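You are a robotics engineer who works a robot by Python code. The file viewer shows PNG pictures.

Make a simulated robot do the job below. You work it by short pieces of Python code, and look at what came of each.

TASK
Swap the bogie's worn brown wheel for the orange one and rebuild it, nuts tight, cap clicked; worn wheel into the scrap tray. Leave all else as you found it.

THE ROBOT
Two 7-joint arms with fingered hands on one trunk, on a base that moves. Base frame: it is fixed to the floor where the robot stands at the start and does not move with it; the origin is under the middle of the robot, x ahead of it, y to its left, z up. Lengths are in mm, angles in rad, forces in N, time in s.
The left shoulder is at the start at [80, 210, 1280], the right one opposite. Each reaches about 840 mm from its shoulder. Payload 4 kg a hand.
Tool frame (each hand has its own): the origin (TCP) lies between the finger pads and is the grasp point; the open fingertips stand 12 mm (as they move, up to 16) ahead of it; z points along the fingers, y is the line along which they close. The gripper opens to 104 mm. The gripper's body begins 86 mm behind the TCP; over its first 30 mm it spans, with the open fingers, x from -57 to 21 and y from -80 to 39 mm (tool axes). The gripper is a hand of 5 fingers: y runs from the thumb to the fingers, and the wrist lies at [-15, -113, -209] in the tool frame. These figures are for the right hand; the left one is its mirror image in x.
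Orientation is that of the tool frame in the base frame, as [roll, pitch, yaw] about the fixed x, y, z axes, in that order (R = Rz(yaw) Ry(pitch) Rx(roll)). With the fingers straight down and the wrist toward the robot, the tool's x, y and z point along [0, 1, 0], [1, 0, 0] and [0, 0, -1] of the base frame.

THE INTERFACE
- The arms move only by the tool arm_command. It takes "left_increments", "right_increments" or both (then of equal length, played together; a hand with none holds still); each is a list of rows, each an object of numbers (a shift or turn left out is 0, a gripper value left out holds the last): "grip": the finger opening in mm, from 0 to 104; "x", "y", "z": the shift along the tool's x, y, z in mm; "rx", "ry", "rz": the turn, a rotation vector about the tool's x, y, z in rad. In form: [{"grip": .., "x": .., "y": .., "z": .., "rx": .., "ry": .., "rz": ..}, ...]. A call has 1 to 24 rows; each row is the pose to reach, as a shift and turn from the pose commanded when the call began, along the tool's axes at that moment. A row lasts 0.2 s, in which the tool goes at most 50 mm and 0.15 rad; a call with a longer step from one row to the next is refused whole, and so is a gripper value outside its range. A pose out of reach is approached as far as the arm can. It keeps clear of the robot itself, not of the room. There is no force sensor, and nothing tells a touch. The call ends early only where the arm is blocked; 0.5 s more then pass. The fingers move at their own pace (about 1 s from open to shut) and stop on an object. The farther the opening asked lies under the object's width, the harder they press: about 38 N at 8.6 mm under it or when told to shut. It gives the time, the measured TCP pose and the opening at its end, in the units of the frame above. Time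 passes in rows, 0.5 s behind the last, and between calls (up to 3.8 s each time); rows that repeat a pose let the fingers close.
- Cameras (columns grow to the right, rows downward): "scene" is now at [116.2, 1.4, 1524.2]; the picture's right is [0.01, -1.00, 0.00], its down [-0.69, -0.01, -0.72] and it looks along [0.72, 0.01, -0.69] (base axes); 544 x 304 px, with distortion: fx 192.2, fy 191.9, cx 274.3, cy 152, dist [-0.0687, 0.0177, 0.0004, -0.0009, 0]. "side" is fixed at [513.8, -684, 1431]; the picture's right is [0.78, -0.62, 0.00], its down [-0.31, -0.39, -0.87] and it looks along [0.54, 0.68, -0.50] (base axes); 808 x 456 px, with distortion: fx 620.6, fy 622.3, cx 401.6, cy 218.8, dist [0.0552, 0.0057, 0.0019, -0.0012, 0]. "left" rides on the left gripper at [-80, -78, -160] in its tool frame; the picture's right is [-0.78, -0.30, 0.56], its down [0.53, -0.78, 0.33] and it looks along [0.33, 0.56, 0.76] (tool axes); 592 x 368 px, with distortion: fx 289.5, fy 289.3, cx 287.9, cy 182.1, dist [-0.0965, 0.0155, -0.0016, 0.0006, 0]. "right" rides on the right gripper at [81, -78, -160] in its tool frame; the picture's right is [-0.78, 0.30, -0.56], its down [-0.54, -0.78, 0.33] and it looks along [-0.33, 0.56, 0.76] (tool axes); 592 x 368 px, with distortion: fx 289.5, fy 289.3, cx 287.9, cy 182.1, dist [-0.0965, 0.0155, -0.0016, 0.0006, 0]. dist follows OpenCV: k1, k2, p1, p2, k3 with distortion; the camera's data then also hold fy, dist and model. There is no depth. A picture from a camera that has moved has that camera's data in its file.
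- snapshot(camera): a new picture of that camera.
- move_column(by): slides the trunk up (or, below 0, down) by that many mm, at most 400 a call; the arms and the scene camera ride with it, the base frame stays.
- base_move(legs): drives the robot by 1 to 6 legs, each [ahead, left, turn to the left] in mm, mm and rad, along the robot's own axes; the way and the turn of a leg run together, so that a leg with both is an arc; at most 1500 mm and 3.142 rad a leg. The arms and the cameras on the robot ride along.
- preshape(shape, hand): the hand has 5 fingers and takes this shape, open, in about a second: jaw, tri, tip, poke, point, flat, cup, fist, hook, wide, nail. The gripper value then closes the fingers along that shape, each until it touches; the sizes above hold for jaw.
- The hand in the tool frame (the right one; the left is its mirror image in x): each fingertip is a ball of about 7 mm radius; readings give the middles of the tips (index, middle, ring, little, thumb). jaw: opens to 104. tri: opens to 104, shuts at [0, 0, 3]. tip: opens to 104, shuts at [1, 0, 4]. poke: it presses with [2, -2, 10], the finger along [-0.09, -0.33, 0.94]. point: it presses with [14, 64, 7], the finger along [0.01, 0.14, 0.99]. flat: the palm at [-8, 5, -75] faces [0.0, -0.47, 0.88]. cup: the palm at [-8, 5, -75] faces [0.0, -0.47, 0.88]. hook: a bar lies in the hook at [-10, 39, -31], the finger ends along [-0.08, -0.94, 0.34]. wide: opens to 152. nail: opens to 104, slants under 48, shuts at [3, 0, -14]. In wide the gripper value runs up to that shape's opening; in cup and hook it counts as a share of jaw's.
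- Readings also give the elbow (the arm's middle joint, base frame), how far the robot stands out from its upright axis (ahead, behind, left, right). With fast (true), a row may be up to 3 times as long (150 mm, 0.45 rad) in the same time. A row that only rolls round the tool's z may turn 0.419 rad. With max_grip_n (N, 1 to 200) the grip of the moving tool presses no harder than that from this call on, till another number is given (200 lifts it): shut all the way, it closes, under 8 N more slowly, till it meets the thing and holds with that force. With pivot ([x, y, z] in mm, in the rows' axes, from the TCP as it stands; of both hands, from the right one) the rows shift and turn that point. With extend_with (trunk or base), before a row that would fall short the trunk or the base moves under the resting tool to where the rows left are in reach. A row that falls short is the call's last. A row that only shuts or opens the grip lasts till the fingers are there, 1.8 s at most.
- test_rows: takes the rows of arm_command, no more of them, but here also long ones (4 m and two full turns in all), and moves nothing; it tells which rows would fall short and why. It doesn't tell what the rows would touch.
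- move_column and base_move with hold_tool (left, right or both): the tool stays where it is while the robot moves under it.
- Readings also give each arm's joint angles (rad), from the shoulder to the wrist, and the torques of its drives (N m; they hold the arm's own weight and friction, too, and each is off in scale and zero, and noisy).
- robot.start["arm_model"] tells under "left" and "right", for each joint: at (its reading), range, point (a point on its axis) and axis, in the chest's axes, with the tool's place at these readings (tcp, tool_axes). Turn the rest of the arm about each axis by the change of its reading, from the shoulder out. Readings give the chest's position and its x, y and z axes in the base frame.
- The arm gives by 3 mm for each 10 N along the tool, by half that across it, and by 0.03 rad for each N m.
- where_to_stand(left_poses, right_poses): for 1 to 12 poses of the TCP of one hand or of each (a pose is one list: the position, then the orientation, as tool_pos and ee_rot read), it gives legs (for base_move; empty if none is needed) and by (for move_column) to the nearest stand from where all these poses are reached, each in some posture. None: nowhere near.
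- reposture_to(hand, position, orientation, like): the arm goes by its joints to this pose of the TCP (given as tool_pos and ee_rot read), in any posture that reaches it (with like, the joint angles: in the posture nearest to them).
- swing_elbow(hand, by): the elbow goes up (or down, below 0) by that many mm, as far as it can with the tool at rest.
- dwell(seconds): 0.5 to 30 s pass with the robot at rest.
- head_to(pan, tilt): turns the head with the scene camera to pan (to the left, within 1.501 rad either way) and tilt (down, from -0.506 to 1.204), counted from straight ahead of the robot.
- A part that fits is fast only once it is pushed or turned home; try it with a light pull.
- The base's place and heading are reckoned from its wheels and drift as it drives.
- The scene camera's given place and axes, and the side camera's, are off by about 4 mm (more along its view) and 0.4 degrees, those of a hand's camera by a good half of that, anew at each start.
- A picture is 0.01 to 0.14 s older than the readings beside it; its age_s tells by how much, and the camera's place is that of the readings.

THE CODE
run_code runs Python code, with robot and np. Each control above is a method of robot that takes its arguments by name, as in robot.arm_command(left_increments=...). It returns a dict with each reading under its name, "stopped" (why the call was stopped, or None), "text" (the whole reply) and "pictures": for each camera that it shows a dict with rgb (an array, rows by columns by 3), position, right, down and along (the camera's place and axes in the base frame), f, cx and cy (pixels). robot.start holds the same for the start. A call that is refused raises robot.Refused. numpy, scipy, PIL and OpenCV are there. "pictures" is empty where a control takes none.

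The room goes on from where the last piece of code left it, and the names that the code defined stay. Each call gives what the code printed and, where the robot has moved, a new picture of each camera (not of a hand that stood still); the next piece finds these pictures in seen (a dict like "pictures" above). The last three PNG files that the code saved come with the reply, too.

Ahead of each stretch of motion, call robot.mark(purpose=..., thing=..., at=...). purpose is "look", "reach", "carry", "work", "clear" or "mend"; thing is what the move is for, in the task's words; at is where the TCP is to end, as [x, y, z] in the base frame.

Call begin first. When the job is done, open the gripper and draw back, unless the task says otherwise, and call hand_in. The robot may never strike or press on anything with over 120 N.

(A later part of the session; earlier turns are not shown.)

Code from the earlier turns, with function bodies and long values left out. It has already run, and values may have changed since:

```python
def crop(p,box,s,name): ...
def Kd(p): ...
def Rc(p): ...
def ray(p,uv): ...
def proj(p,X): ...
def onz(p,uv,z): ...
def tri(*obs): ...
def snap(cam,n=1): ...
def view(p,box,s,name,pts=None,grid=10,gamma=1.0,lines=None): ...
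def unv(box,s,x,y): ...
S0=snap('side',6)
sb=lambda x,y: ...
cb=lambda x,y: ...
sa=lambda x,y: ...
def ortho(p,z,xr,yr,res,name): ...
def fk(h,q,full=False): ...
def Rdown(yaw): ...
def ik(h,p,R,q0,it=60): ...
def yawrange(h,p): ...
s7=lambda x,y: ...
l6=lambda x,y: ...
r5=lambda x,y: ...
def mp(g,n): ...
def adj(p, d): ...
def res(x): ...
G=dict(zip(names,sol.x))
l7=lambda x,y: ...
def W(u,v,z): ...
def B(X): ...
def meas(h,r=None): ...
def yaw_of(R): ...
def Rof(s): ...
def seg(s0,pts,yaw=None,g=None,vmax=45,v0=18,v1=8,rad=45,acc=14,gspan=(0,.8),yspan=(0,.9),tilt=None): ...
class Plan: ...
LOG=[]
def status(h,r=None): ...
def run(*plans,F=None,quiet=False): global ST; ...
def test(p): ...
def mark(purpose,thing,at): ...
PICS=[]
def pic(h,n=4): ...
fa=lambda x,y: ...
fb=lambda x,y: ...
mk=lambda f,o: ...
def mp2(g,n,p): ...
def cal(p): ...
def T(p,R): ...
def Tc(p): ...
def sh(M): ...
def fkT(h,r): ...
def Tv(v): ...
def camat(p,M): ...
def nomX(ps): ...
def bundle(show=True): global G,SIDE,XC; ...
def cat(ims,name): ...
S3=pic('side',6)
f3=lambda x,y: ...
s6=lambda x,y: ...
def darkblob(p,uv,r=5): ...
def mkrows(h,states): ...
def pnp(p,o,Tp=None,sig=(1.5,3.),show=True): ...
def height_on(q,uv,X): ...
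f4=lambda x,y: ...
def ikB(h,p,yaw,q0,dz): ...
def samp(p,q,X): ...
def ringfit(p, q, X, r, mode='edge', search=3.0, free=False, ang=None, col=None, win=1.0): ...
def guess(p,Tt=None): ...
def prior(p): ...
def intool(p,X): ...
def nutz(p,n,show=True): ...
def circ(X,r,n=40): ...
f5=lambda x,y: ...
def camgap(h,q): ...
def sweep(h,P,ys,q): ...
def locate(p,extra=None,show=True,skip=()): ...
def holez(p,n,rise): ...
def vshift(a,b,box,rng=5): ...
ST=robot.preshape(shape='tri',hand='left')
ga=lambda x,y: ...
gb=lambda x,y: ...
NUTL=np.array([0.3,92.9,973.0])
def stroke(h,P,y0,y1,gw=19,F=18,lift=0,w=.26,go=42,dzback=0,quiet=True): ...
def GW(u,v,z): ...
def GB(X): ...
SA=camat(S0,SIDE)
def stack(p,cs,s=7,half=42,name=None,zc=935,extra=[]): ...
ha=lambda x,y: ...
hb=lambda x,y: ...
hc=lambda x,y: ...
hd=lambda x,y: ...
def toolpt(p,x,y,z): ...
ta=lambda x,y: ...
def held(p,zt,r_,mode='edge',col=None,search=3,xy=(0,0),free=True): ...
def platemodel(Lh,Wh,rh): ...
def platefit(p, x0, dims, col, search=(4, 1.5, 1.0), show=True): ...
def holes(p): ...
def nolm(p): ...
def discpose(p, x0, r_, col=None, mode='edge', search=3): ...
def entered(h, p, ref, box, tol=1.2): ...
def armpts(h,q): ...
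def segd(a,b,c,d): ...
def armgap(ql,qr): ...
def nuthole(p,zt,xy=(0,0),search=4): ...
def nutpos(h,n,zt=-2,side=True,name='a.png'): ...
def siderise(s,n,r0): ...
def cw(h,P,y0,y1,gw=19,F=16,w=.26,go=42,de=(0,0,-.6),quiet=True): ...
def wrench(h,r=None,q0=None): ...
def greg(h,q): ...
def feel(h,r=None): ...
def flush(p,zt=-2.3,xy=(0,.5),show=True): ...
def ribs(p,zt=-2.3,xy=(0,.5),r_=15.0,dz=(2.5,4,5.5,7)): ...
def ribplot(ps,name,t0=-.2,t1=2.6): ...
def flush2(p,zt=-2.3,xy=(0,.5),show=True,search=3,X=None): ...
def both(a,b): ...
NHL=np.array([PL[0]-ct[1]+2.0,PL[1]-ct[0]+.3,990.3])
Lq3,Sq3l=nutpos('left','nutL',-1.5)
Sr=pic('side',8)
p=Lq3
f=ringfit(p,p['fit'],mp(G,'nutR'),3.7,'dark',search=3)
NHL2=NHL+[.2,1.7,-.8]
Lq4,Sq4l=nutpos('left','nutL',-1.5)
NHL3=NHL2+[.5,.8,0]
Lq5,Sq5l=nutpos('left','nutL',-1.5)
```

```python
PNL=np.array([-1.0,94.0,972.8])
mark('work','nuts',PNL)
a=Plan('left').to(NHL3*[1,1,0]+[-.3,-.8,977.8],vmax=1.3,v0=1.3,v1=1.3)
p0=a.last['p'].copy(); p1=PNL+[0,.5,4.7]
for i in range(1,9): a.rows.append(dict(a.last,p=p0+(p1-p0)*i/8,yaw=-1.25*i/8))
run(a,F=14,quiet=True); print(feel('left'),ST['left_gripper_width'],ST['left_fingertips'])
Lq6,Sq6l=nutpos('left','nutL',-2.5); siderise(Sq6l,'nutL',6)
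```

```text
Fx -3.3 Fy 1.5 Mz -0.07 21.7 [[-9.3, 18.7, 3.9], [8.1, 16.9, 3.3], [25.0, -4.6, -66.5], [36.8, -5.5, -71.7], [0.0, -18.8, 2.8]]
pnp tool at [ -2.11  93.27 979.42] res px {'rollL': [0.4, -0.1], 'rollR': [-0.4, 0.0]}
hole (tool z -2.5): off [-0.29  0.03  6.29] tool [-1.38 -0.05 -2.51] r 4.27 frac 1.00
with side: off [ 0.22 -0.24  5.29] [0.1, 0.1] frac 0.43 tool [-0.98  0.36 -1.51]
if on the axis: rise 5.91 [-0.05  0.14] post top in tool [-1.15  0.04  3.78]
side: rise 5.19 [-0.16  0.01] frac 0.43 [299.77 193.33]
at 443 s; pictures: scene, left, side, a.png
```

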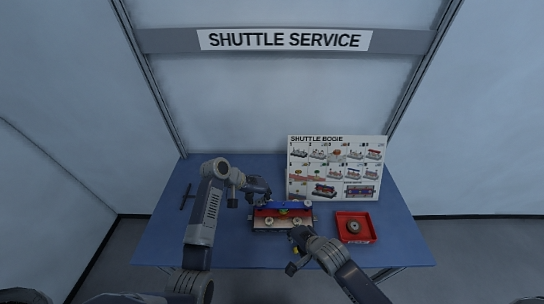

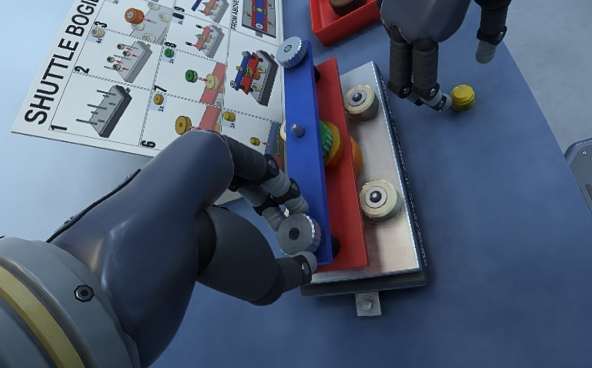

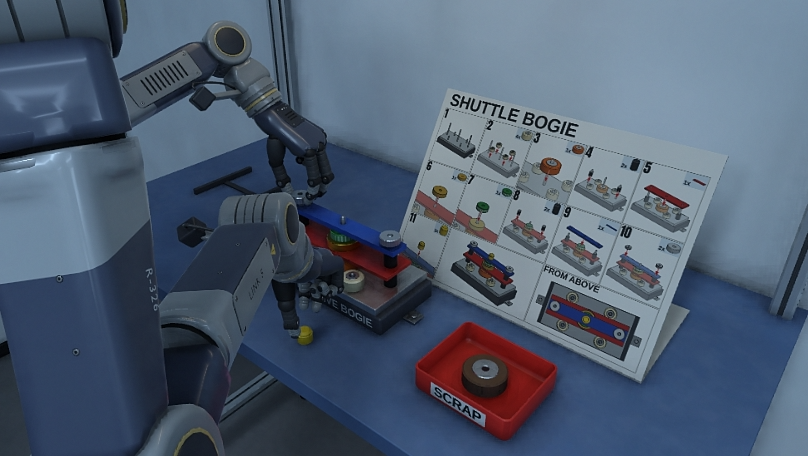

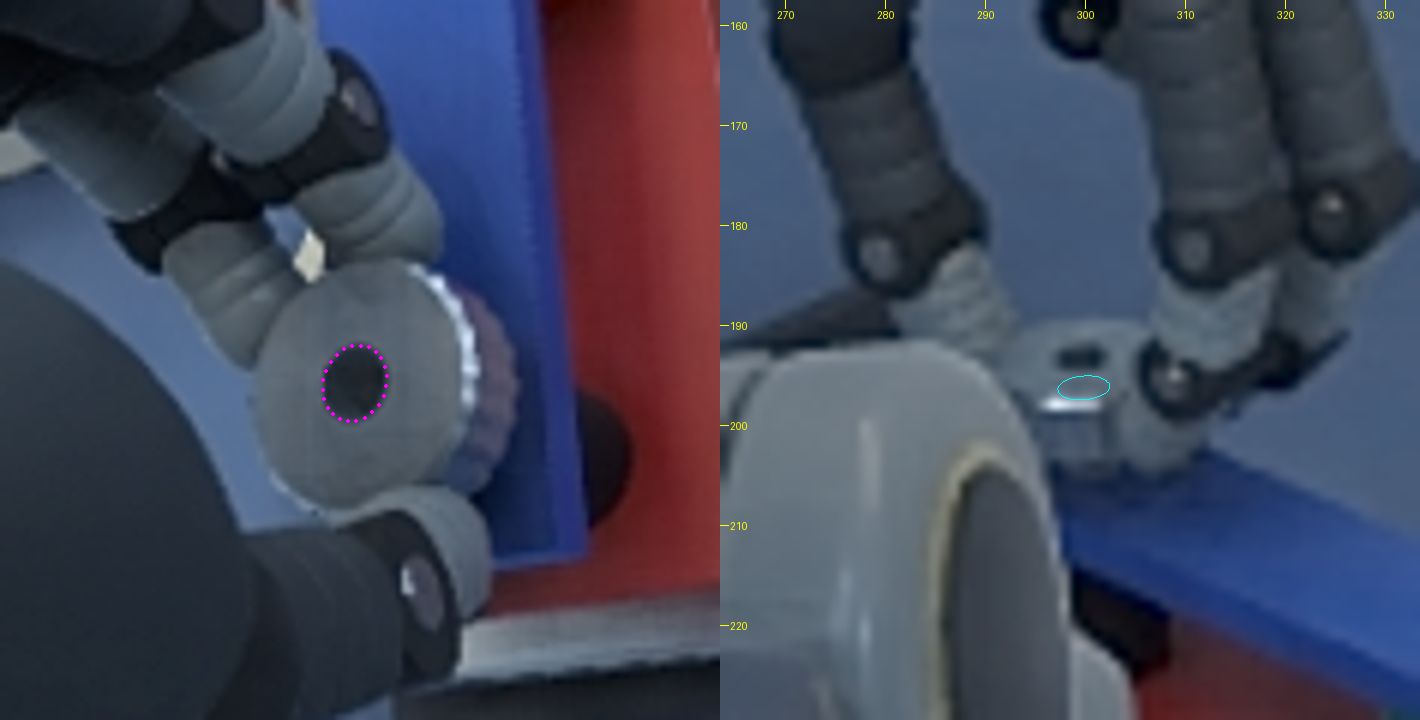

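```python
PNL=np.array([-.9,93.8,972.6]); rise=5.0; turnedL=1.25; LH=[]
for k in range(3):
    run(cw('left',PNL+[0,0,rise-.2],1.45,-1.25,de=(.5,.2,-.55)),F=16,quiet=True); rise-=.54; turnedL+=2.7
    s=pic('side',3); siderise(s,'nutL',rise+.7); p=pic('left',2); locate(p,show=False); LH.append((p,s)); print(ST['left_gripper_width'],feel('left'),ST['left_fingertips'][4],intool(p,mp(G,'nutL')))
    if ST['left_gripper_width']<19.5: break
cat([view(p,(260,200,330,270),7,None,gamma=.8,grid=0) for p,s in LH],'b.png')
```

```text
side: rise 4.88 [-0.04  0.  ] frac 0.36 [299.66 193.52]
22.5 Fx 2.8 Fy 0.4 Mz -0.05 [0.0, -18.8, 2.8] [ 0.35 -0.59  1.95]
side: rise 4.11 [-0.09  0.01] frac 0.54 [299.75 193.95]
23.5 Fx -0.2 Fy -2.6 Mz -0.12 [-0.3, -18.0, 2.1] [-0.14  0.7   2.36]
side: rise 3.71 [-0.15  0.01] frac 0.56 [299.84 194.17]
23.5 Fx -0.2 Fy -1.0 Mz 0.04 [-0.7, -17.5, 3.1] [-0.12  0.74  2.21]
at 463 s; pictures: scene, side, b.png
```

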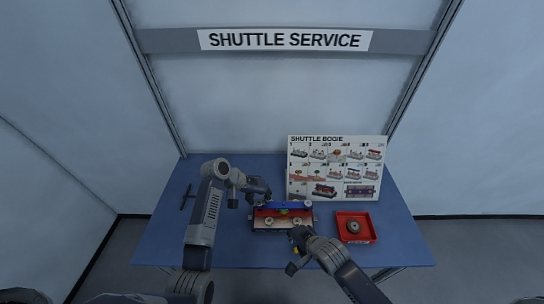

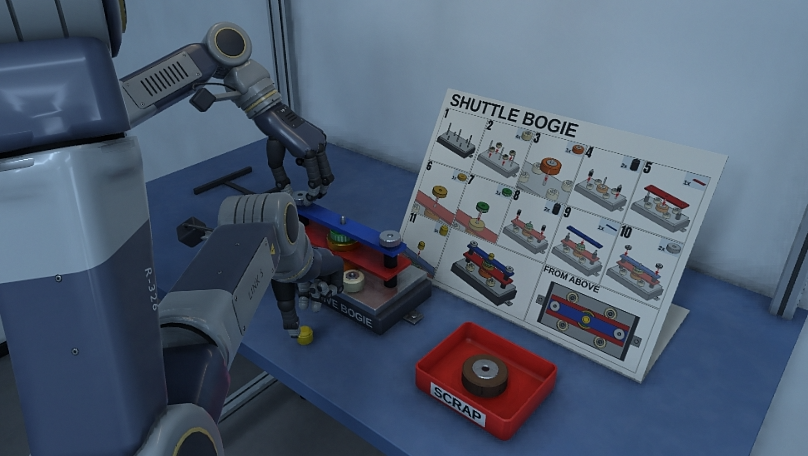

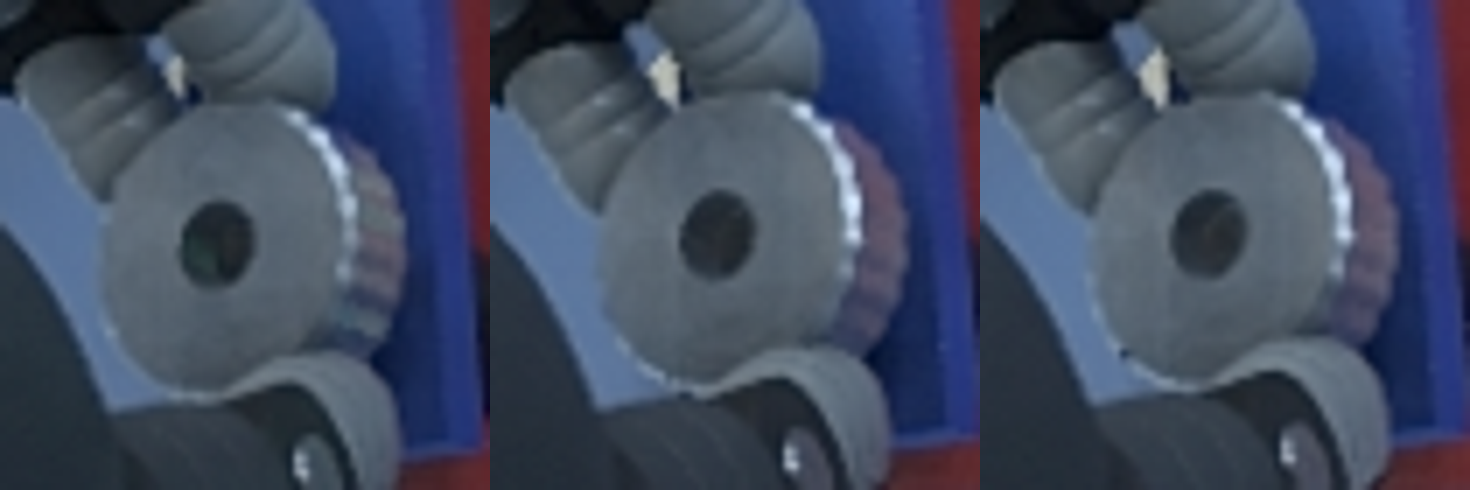

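```python
PNL=np.array([-.9,93.9,972.1])
for k in range(5):
    run(cw('left',PNL+[0,0,rise-.2],1.45,-1.25,de=(.5,.2,-.55)),F=16,quiet=True); rise-=.54; turnedL+=2.7
    s=pic('side',3); siderise(s,'nutL',rise+.7); p=pic('left',3); locate(p,show=False); LH.append((p,s)); print(ST['left_gripper_width'],feel('left'),ST['left_fingertips'][4],intool(p,mp(G,'nutL')))
    if ST['left_gripper_width']<19.5 or ST['left_fingertips'][4][0]<-3.5: break
print(turnedL,rise)
for p,s in LH[-3:]: flush2(p,X=mp(G,'nutL')+[0,0,.8])
cat([view(p,(260,200,330,270),4.4,None,gamma=.8,grid=0) for p,s in LH[3:]],'b.png')
```

```text
side: rise 3.16 [-0.14  0.01] frac 0.40 [299.86 194.48]
22.5 Fx -0.4 Fy -1.8 Mz 0.04 [-0.3, -19.2, 3.4] [-0.06  0.4   1.15]
side: rise 2.38 [-0.11  0.01] frac 0.51 [299.87 194.93]
22.9 Fx 1.0 Fy 1.8 Mz -0.08 [-1.0, -19.4, 2.0] [ 0.56  0.26 -0.74]
side: rise 2.06 [-0.16  0.01] frac 0.49 [299.93 195.11]
23.9 Fx 1.4 Fy -1.9 Mz -0.09 [-1.0, -19.4, 2.0] [-1.78 -0.44 -1.3 ]
side: rise 1.46 [-0.16  0.01] frac 0.54 [299.96 195.45]
24.8 Fx 2.5 Fy -0.1 Mz -0.09 [-0.3, -17.9, 2.6] [-0.1   1.11 -1.44]
side: rise 0.79 [-0.16  0.01] frac 0.44 [299.99 195.83]
23.1 Fx 1.4 Fy 0.0 Mz -0.05 [-0.5, -18.8, 3.5] [-0.92 -0.22 -1.88]
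22.849999999999998 0.6799999999999997
d 1.25 [ 0.17 -0.09  4.34  3.02] rms 2.65 yaw -1.25
d 0.94 [ 0.18 -0.09  4.35  3.08] rms 2.84 yaw -1.25
d 0.67 [ 0.16 -0.05  4.26  3.19] rms 2.90 yaw -1.25
at 496 s; pictures: scene, left, side, b.png
```

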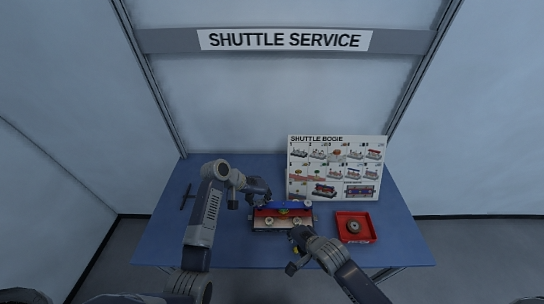

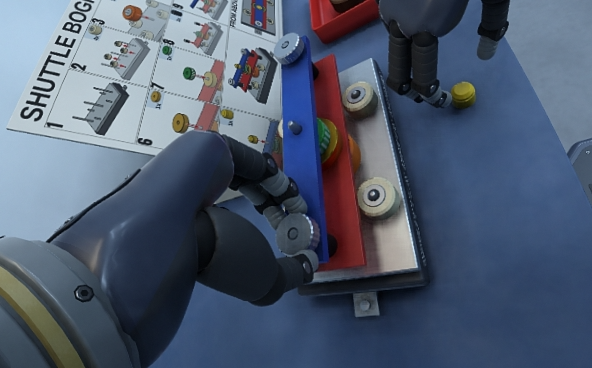

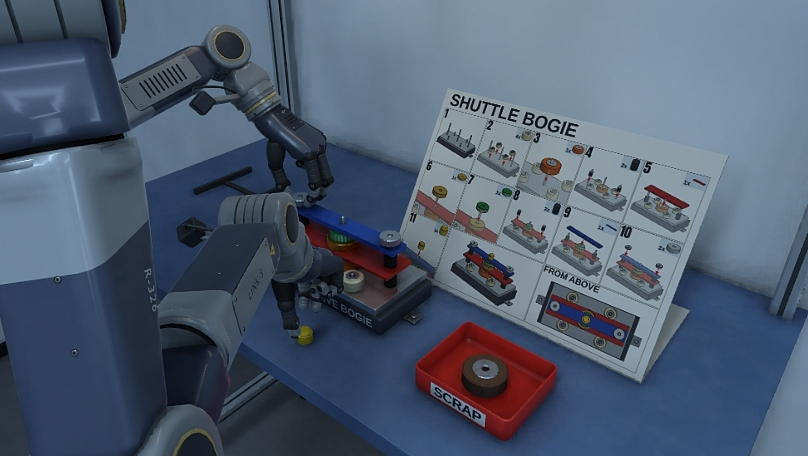

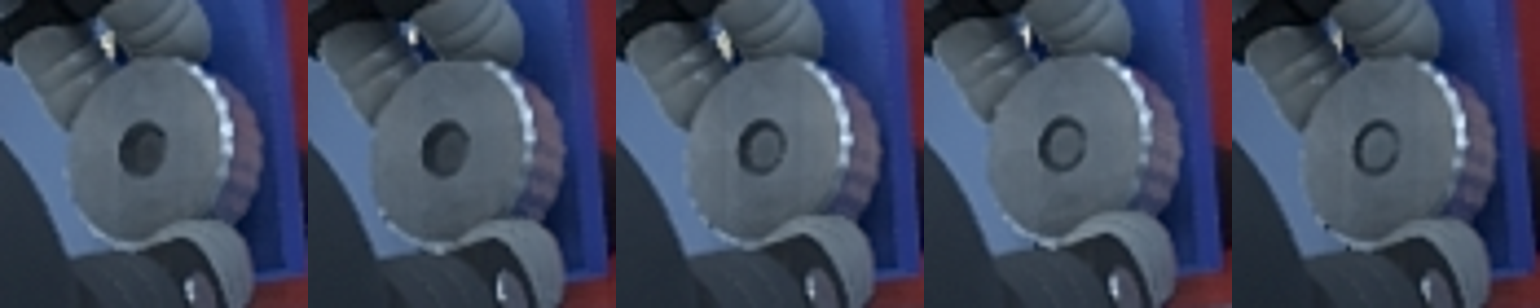

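```python
run(cw('left',PNL+[0,0,.5],1.45,-1.25,gw=18.5,de=(.3,.2,-.4),w=.24),F=20,quiet=True); turnedL+=2.7
s=pic('side',4); siderise(s,'nutL',.7); p=pic('left',5); locate(p,show=False); LH.append((p,s)); print(ST['left_gripper_width'],feel('left'),ST['left_fingertips'],intool(p,mp(G,'nutL')))
flush2(p,X=mp(G,'nutL'))
cat([view(p,(260,200,330,270),7,None,gamma=.8,grid=0) for p in (LH[-2][0],LH[-1][0],PICS[43])],'b.png')
```

```text
side: rise 0.61 [-0.13  0.01] frac 0.49 [299.98 195.93]
19.0 Fx 1.8 Fy 0.5 Mz -0.06 [[-8.2, 14.0, 4.2], [9.6, 15.1, 3.6], [25.1, -3.8, -65.4], [36.0, -5.4, -70.5], [-1.9, -15.3, 1.4]] [ 0.56  0.27 -2.33]
d -0.12 [-0.12  0.03  4.34  3.11] rms 2.43 yaw -1.25
at 503 s; pictures: scene, left, side, b.png
```

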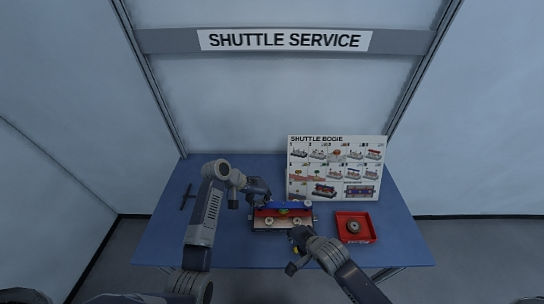

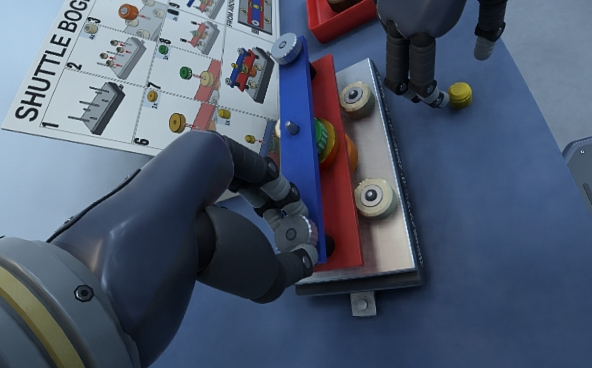

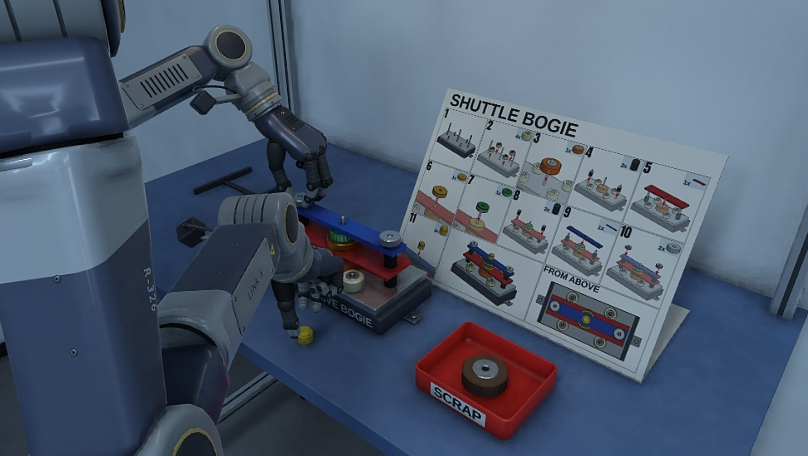

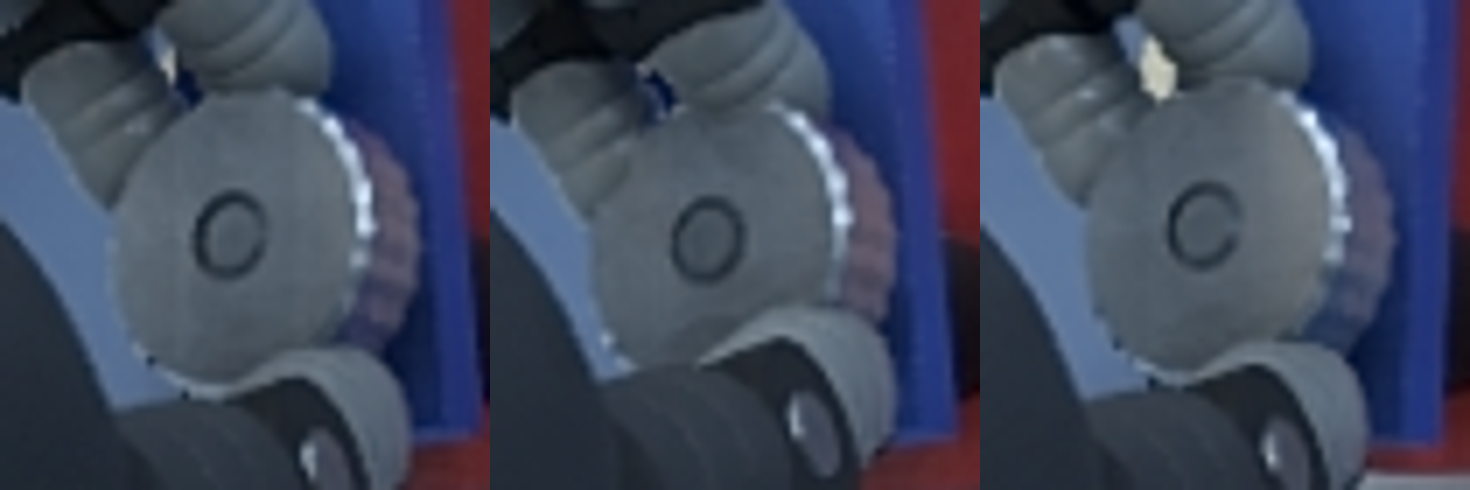

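```python
run(Plan('left').grip(42),quiet=True); V0=pic('left',6)
a=Plan('left').turn(-.62,w=.32).wait(1).grip(15).turn(-1.25,w=.105)
run(a,F=30,quiet=True); V1=pic('left',3); print(ST['left_gripper_width'],feel('left'),ST['left_joint torques'],ST['left_fingertips'])
run(Plan('left').grip(42),quiet=True); V2=pic('left',6)
d=V0['position']-mp(G,'nutL'); a0=np.arctan2(d[1],d[0]); print(a0)
ribplot([PICS[43],LH[-1][0],V0,V1,V2],'a.png',a0-1.3,a0+1.3)
for p in (V0,V1,V2): flush2(p,X=mp(G,'nutL'))
cat([view(p,(260,200,330,270),7,None,gamma=.8,grid=0) for p in (V0,V1,V2)],'b.png')
```

```text
15.7 Fx -0.4 Fy 1.9 Mz -0.11 [0.6, 9.55, 0.44, 4.79, 0.37, 0.12, -0.08] [[-9.5, 15.1, 4.2], [8.9, 14.6, 4.0], [24.9, -7.0, -56.8], [37.1, -7.5, -64.0], [-2.5, -16.6, 3.7]]
2.9126523931828627
[-0.2  1.9 -2.3]
[ 1.01  0.93 -2.3 ]
[-0.52  0.77 -2.3 ]
[-0.26  0.07 -2.3 ]
[ 0.21  1.67 -2.3 ]
d 0.12 [-0.01  0.02  4.31  3.17] rms 2.74 yaw -1.25
d 0.22 [0.04 0.02 4.31 3.13] rms 2.83 yaw -1.25
d 0.33 [0.04 0.   4.27 3.24] rms 3.05 yaw -1.25
at 510 s; pictures: scene, left, side, a.png, b.png
```

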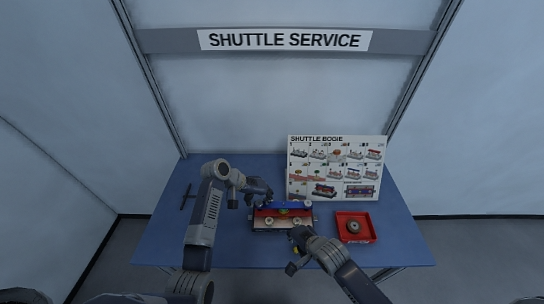

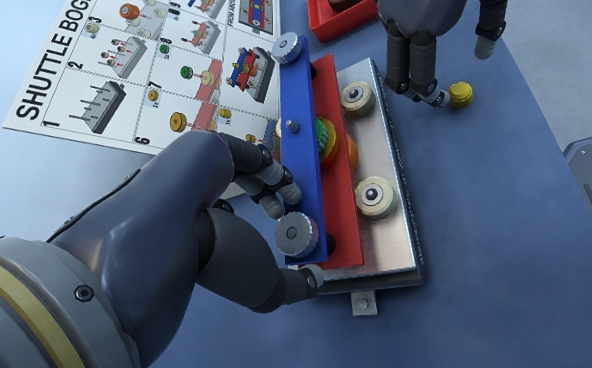

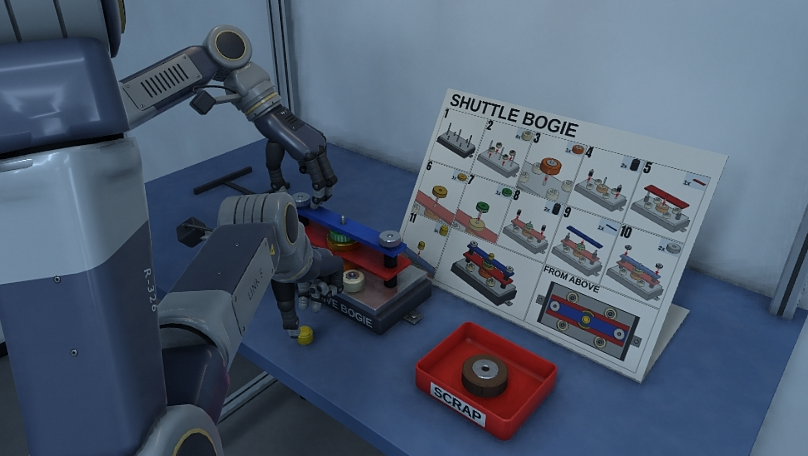

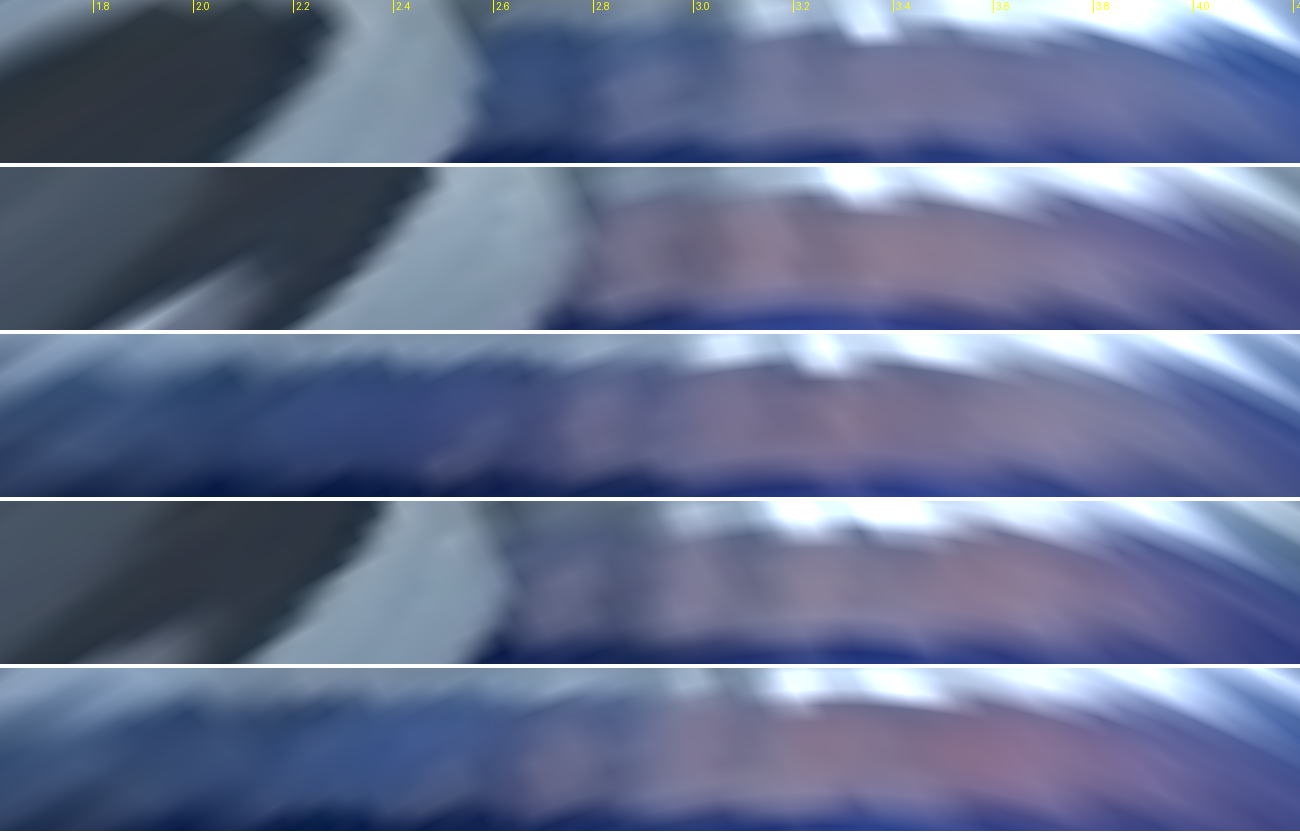

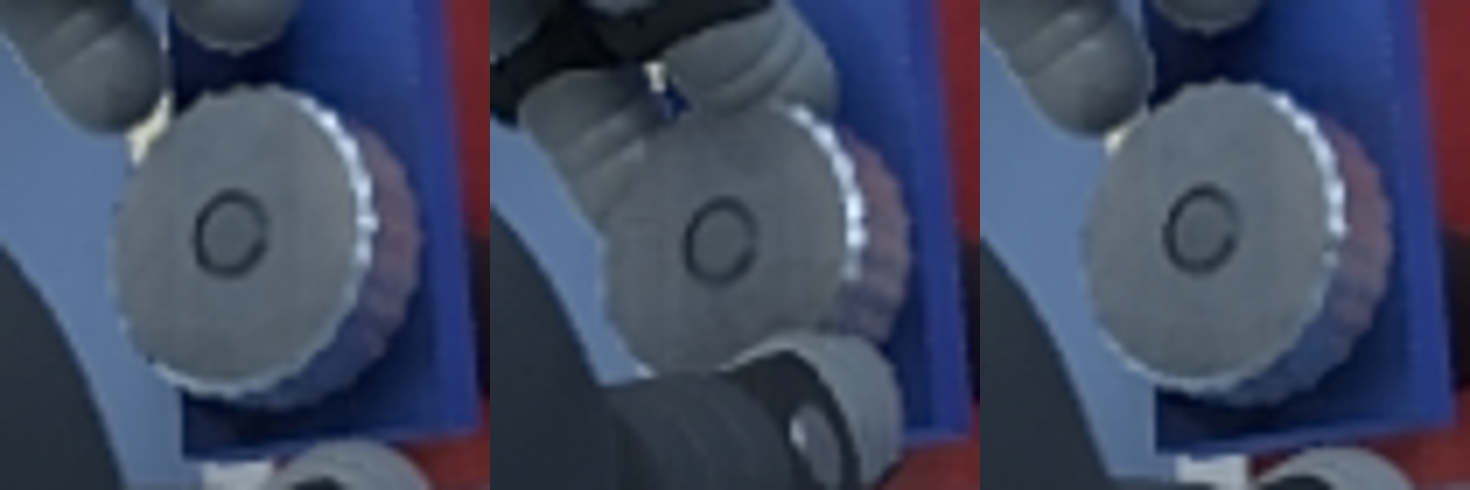

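```python
a=Plan('left'); a.rows.append(dict(a.last,p=PNL+[0,0,.7],yaw=-1.11)); a.turn(-.47,w=.32).wait(1).grip(15)
run(a,F=30,quiet=True); V3=[pic('left',4)]; print(ST['left_gripper_width'],feel('left'),ST['left_fingertips'])
for y in (-.86,-1.25):
    run(Plan('left').turn(y,w=.1),quiet=True); V3.append(pic('left',4)); print(y,ST['left_gripper_width'],feel('left'),ST['left_fingertips'])
    if abs(ST['left_fingertips'][4][0])>6.5: break
ribplot([V2]+V3,'a.png',2.1,4.7)
for p in V3: flush2(p,X=mp(G,'nutL'))
cat([view(p,(260,200,330,270),7,None,gamma=.8,grid=0) for p in V3],'b.png')
```

```text
20.1 Fx 2.5 Fy -0.9 Mz -0.05 [[-9.3, 17.5, 3.2], [10.5, 14.7, 2.1], [26.0, -7.3, -61.3], [35.3, -8.5, -66.6], [0.0, -14.1, 1.8]]
-0.86 18.8 Fx 1.0 Fy -3.9 Mz -0.22 [[-7.9, 17.9, 4.2], [9.5, 12.7, 2.4], [24.5, -4.8, -66.3], [36.3, -4.8, -70.5], [-4.1, -14.6, 2.4]]
-1.25 18.4 Fx 1.0 Fy -4.4 Mz -0.25 [[-9.8, 15.5, 2.7], [9.7, 14.8, 1.7], [24.5, -4.8, -66.3], [36.3, -4.8, -70.5], [-0.4, -13.8, 1.8]]
[ 0.21  1.67 -2.3 ]
[-0.39  2.93 -2.3 ]
[-1.76  2.27 -2.31]
[ 0.19  2.85 -2.3 ]
d 0.72 [0.11 0.11 4.24 3.34] rms 3.55 yaw -0.47
d 0.55 [0.17 0.08 4.28 3.2 ] rms 3.50 yaw -0.85
d 0.18 [-0.02  0.    4.28  3.24] rms 3.12 yaw -1.24
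at 514 s; pictures: scene, left, side, a.png, b.png
```

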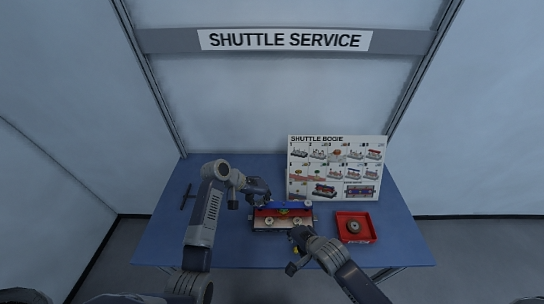

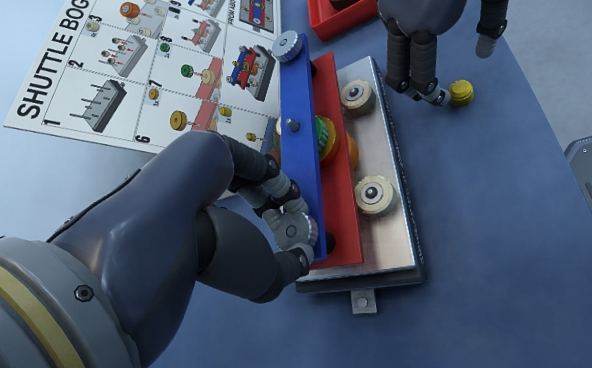

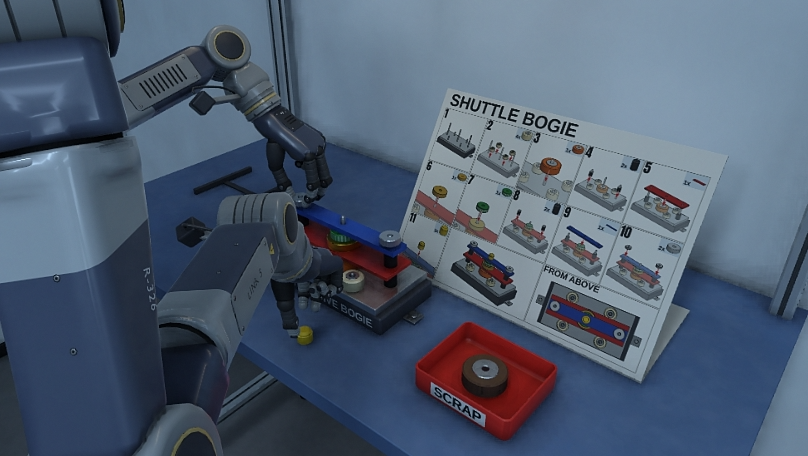

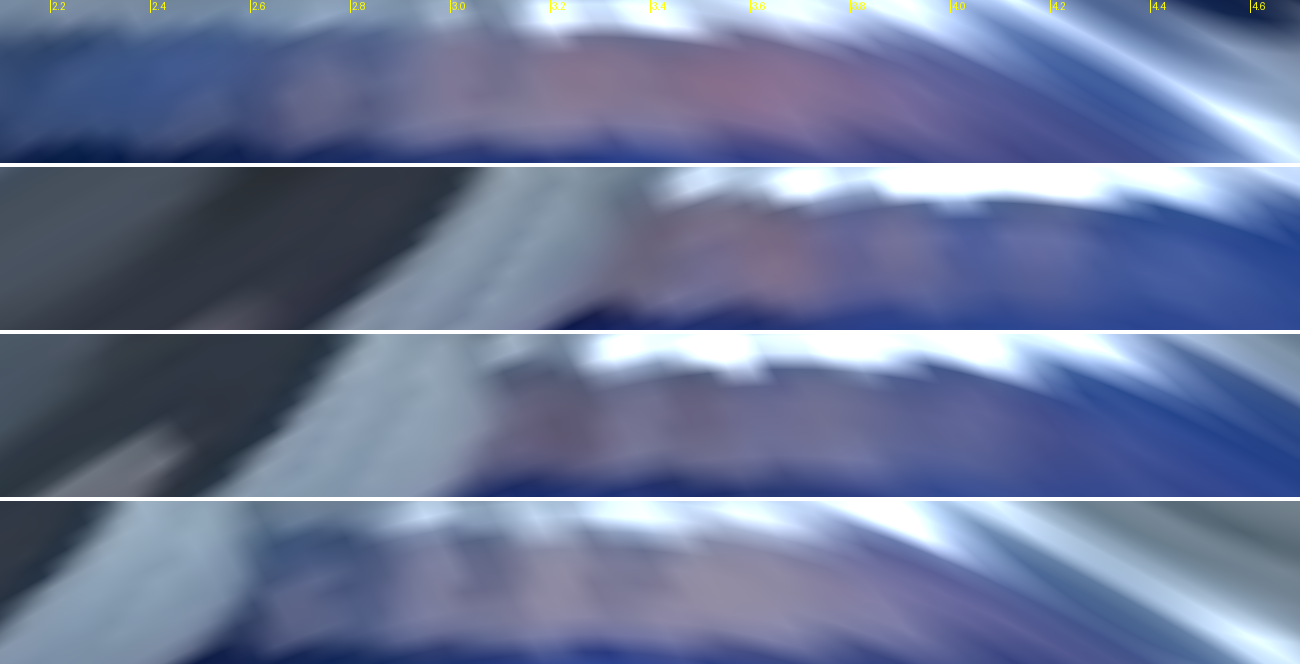

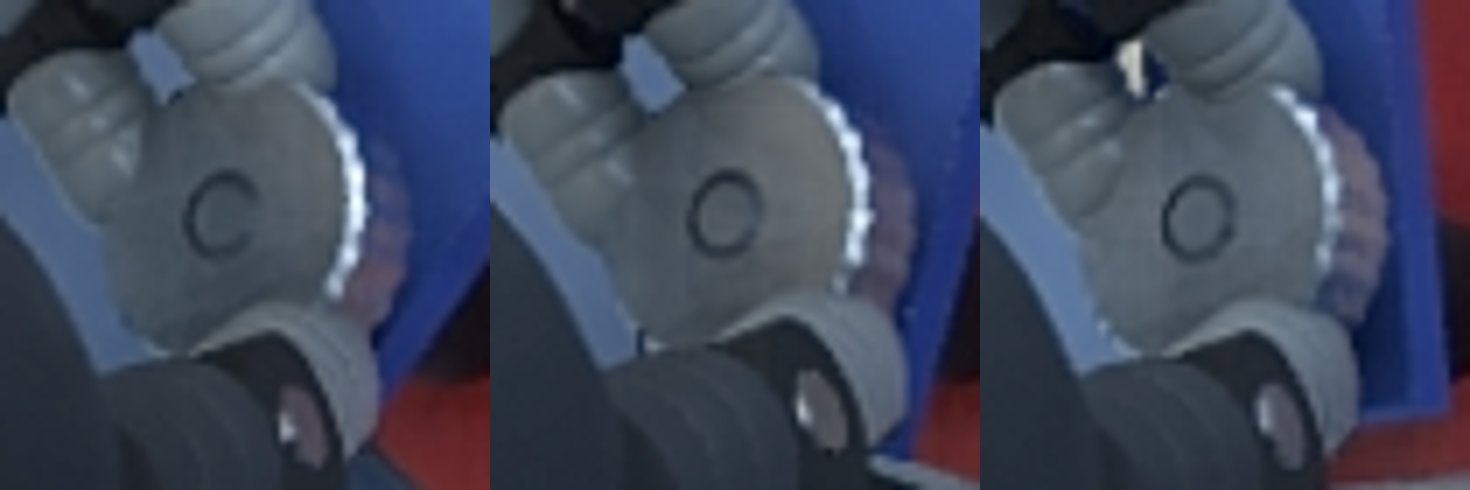

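```python
run(Plan('left').grip(42),quiet=True); V4=pic('left',6); VS4=pic('side',10)
siderise(VS4,'nutL',.7); flush2(V4,X=mp(G,'nutL'))
ribplot([V0,V2,V4],'a.png',1.7,4.3)
bx=(295,192,306,206)
print([vshift(VS4,s,bx,1.5) for s in (LH[-3][1],LH[-2][1],LH[-1][1],S0,S3)])
c=proj(SA,mp(G,'nutL'))[0].astype(int)
cat([view(s,(c[0]-14,c[1]-12,c[0]+16,c[1]+18),13,None,gamma=.7,grid=0,lines=[proj(SA,circ(mp(G,'nutL'),14.1))]) for s in [LH[-2][1],LH[-1][1],VS4,S0]],'b.png')
```

```text
side: rise 0.82 [-0.15  0.01] frac 0.36 [299.98 195.81]
d 0.29 [ 0.01 -0.    4.26  3.3 ] rms 3.28 yaw -1.25
[-0.52  0.77 -2.3 ]
[ 0.21  1.67 -2.3 ]
[ 0.28  0.99 -2.3 ]
[(np.float64(1.12), np.float64(0.74)), (np.float64(0.61), np.float64(0.8)), (np.float64(0.0), np.float64(0.56)), (np.float64(-0.26), np.float64(0.89)), (np.float64(1.12), np.float64(0.84))]
at 516 s; pictures: scene, left, side, a.png, b.png
```

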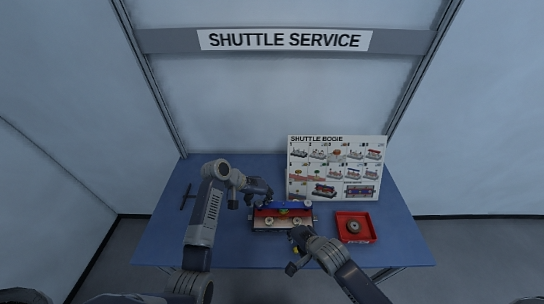

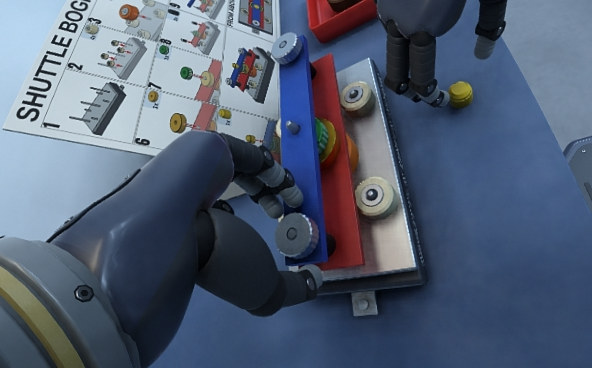

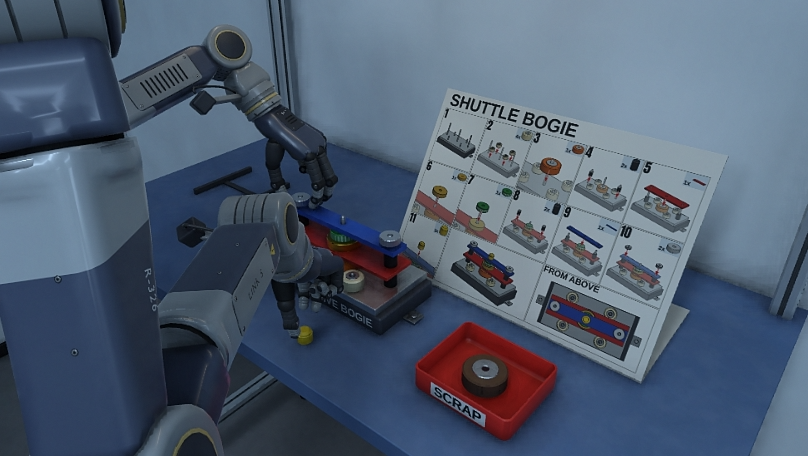

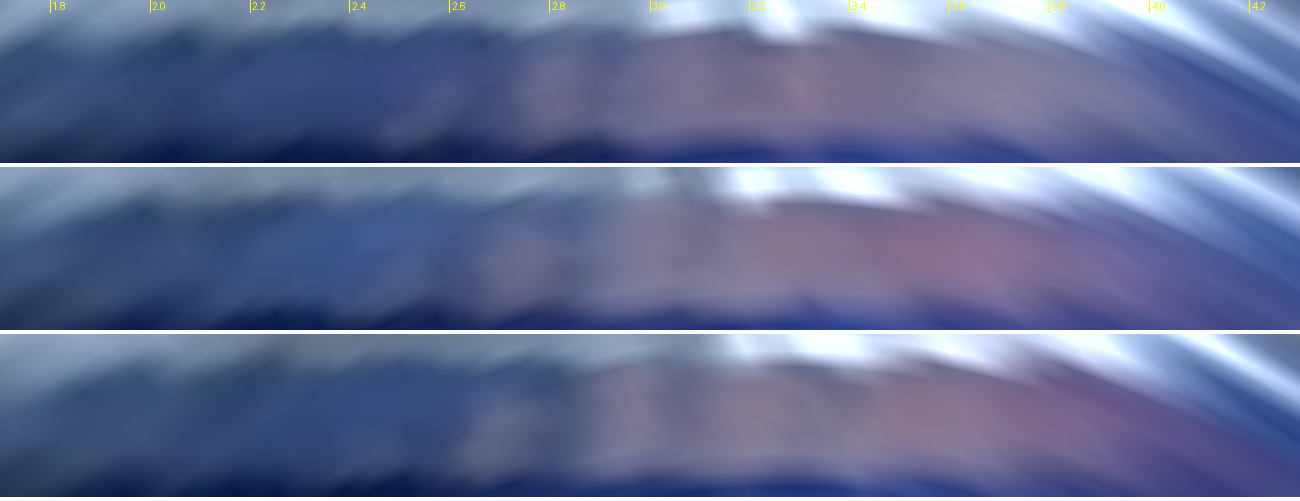

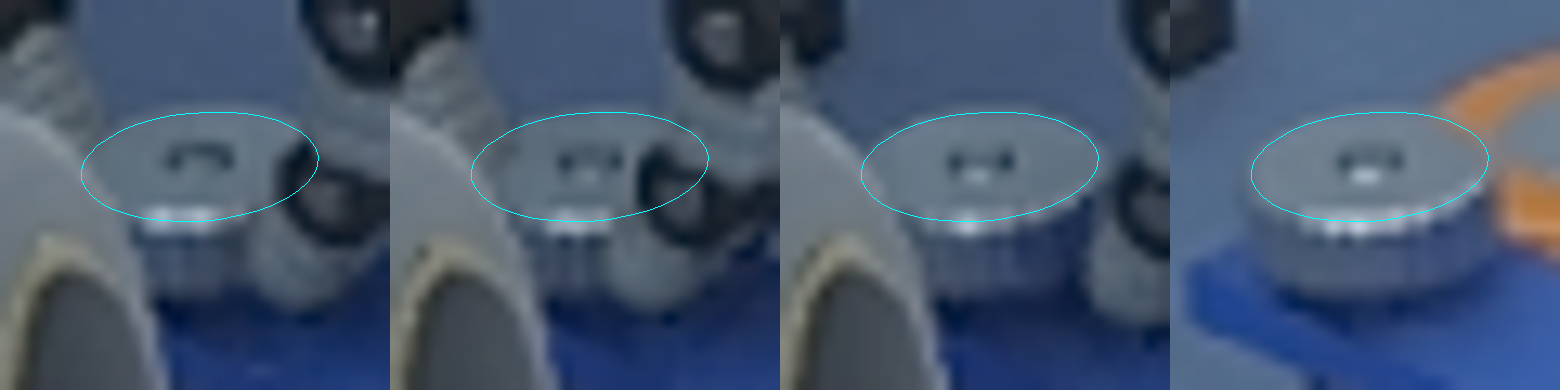

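```python
a=Plan('left').turn(-.66,w=.3).wait(1).grip(15).turn(-.99,w=.11)
run(a,F=30,quiet=True); V5=[pic('left',4)]; VS5=[pic('side',6)]; print(ST['left_gripper_width'],feel('left'),ST['left_fingertips'])
for y in (-1.12,-1.25):
    if abs(ST['left_fingertips'][4][0])>7: break
    run(Plan('left').turn(y,w=.07),quiet=True); V5.append(pic('left',4)); VS5.append(pic('side',6)); print(y,ST['left_gripper_width'],feel('left'),ST['left_fingertips'])
ribplot([V4]+V5,'a.png',2.0,4.6)
cat([view(p,(260,200,330,270),7,None,gamma=.8,grid=0) for p in V5],'b.png')
cat([view(s,(c[0]-14,c[1]-12,c[0]+16,c[1]+18),13,None,gamma=.7,grid=0) for s in [VS4]+VS5],'c.png')
```

```text
19.9 Fx -5.8 Fy -1.8 Mz -0.25 [[-7.7, 19.4, 3.7], [11.0, 13.4, 2.9], [25.0, -6.2, -64.0], [35.8, -5.6, -69.9], [-4.2, -18.0, 2.3]]
-1.12 20.0 Fx -4.1 Fy -1.5 Mz -0.34 [[-8.9, 18.8, 4.1], [9.0, 15.2, 3.6], [24.9, -4.1, -65.8], [36.9, -4.8, -69.9], [-4.2, -18.0, 2.3]]
-1.25 20.1 Fx -5.7 Fy -0.6 Mz -0.45 [[-8.9, 18.8, 4.1], [10.1, 13.9, 2.3], [24.9, -4.1, -65.8], [36.9, -4.8, -69.9], [-4.2, -18.0, 2.3]]
[ 0.28  0.99 -2.3 ]
[-3.12  0.51 -2.31]
[-2.59  0.88 -2.31]
[-3.13  1.01 -2.32]
at 520 s; pictures: scene, left, side, a.png, b.png, c.png
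```

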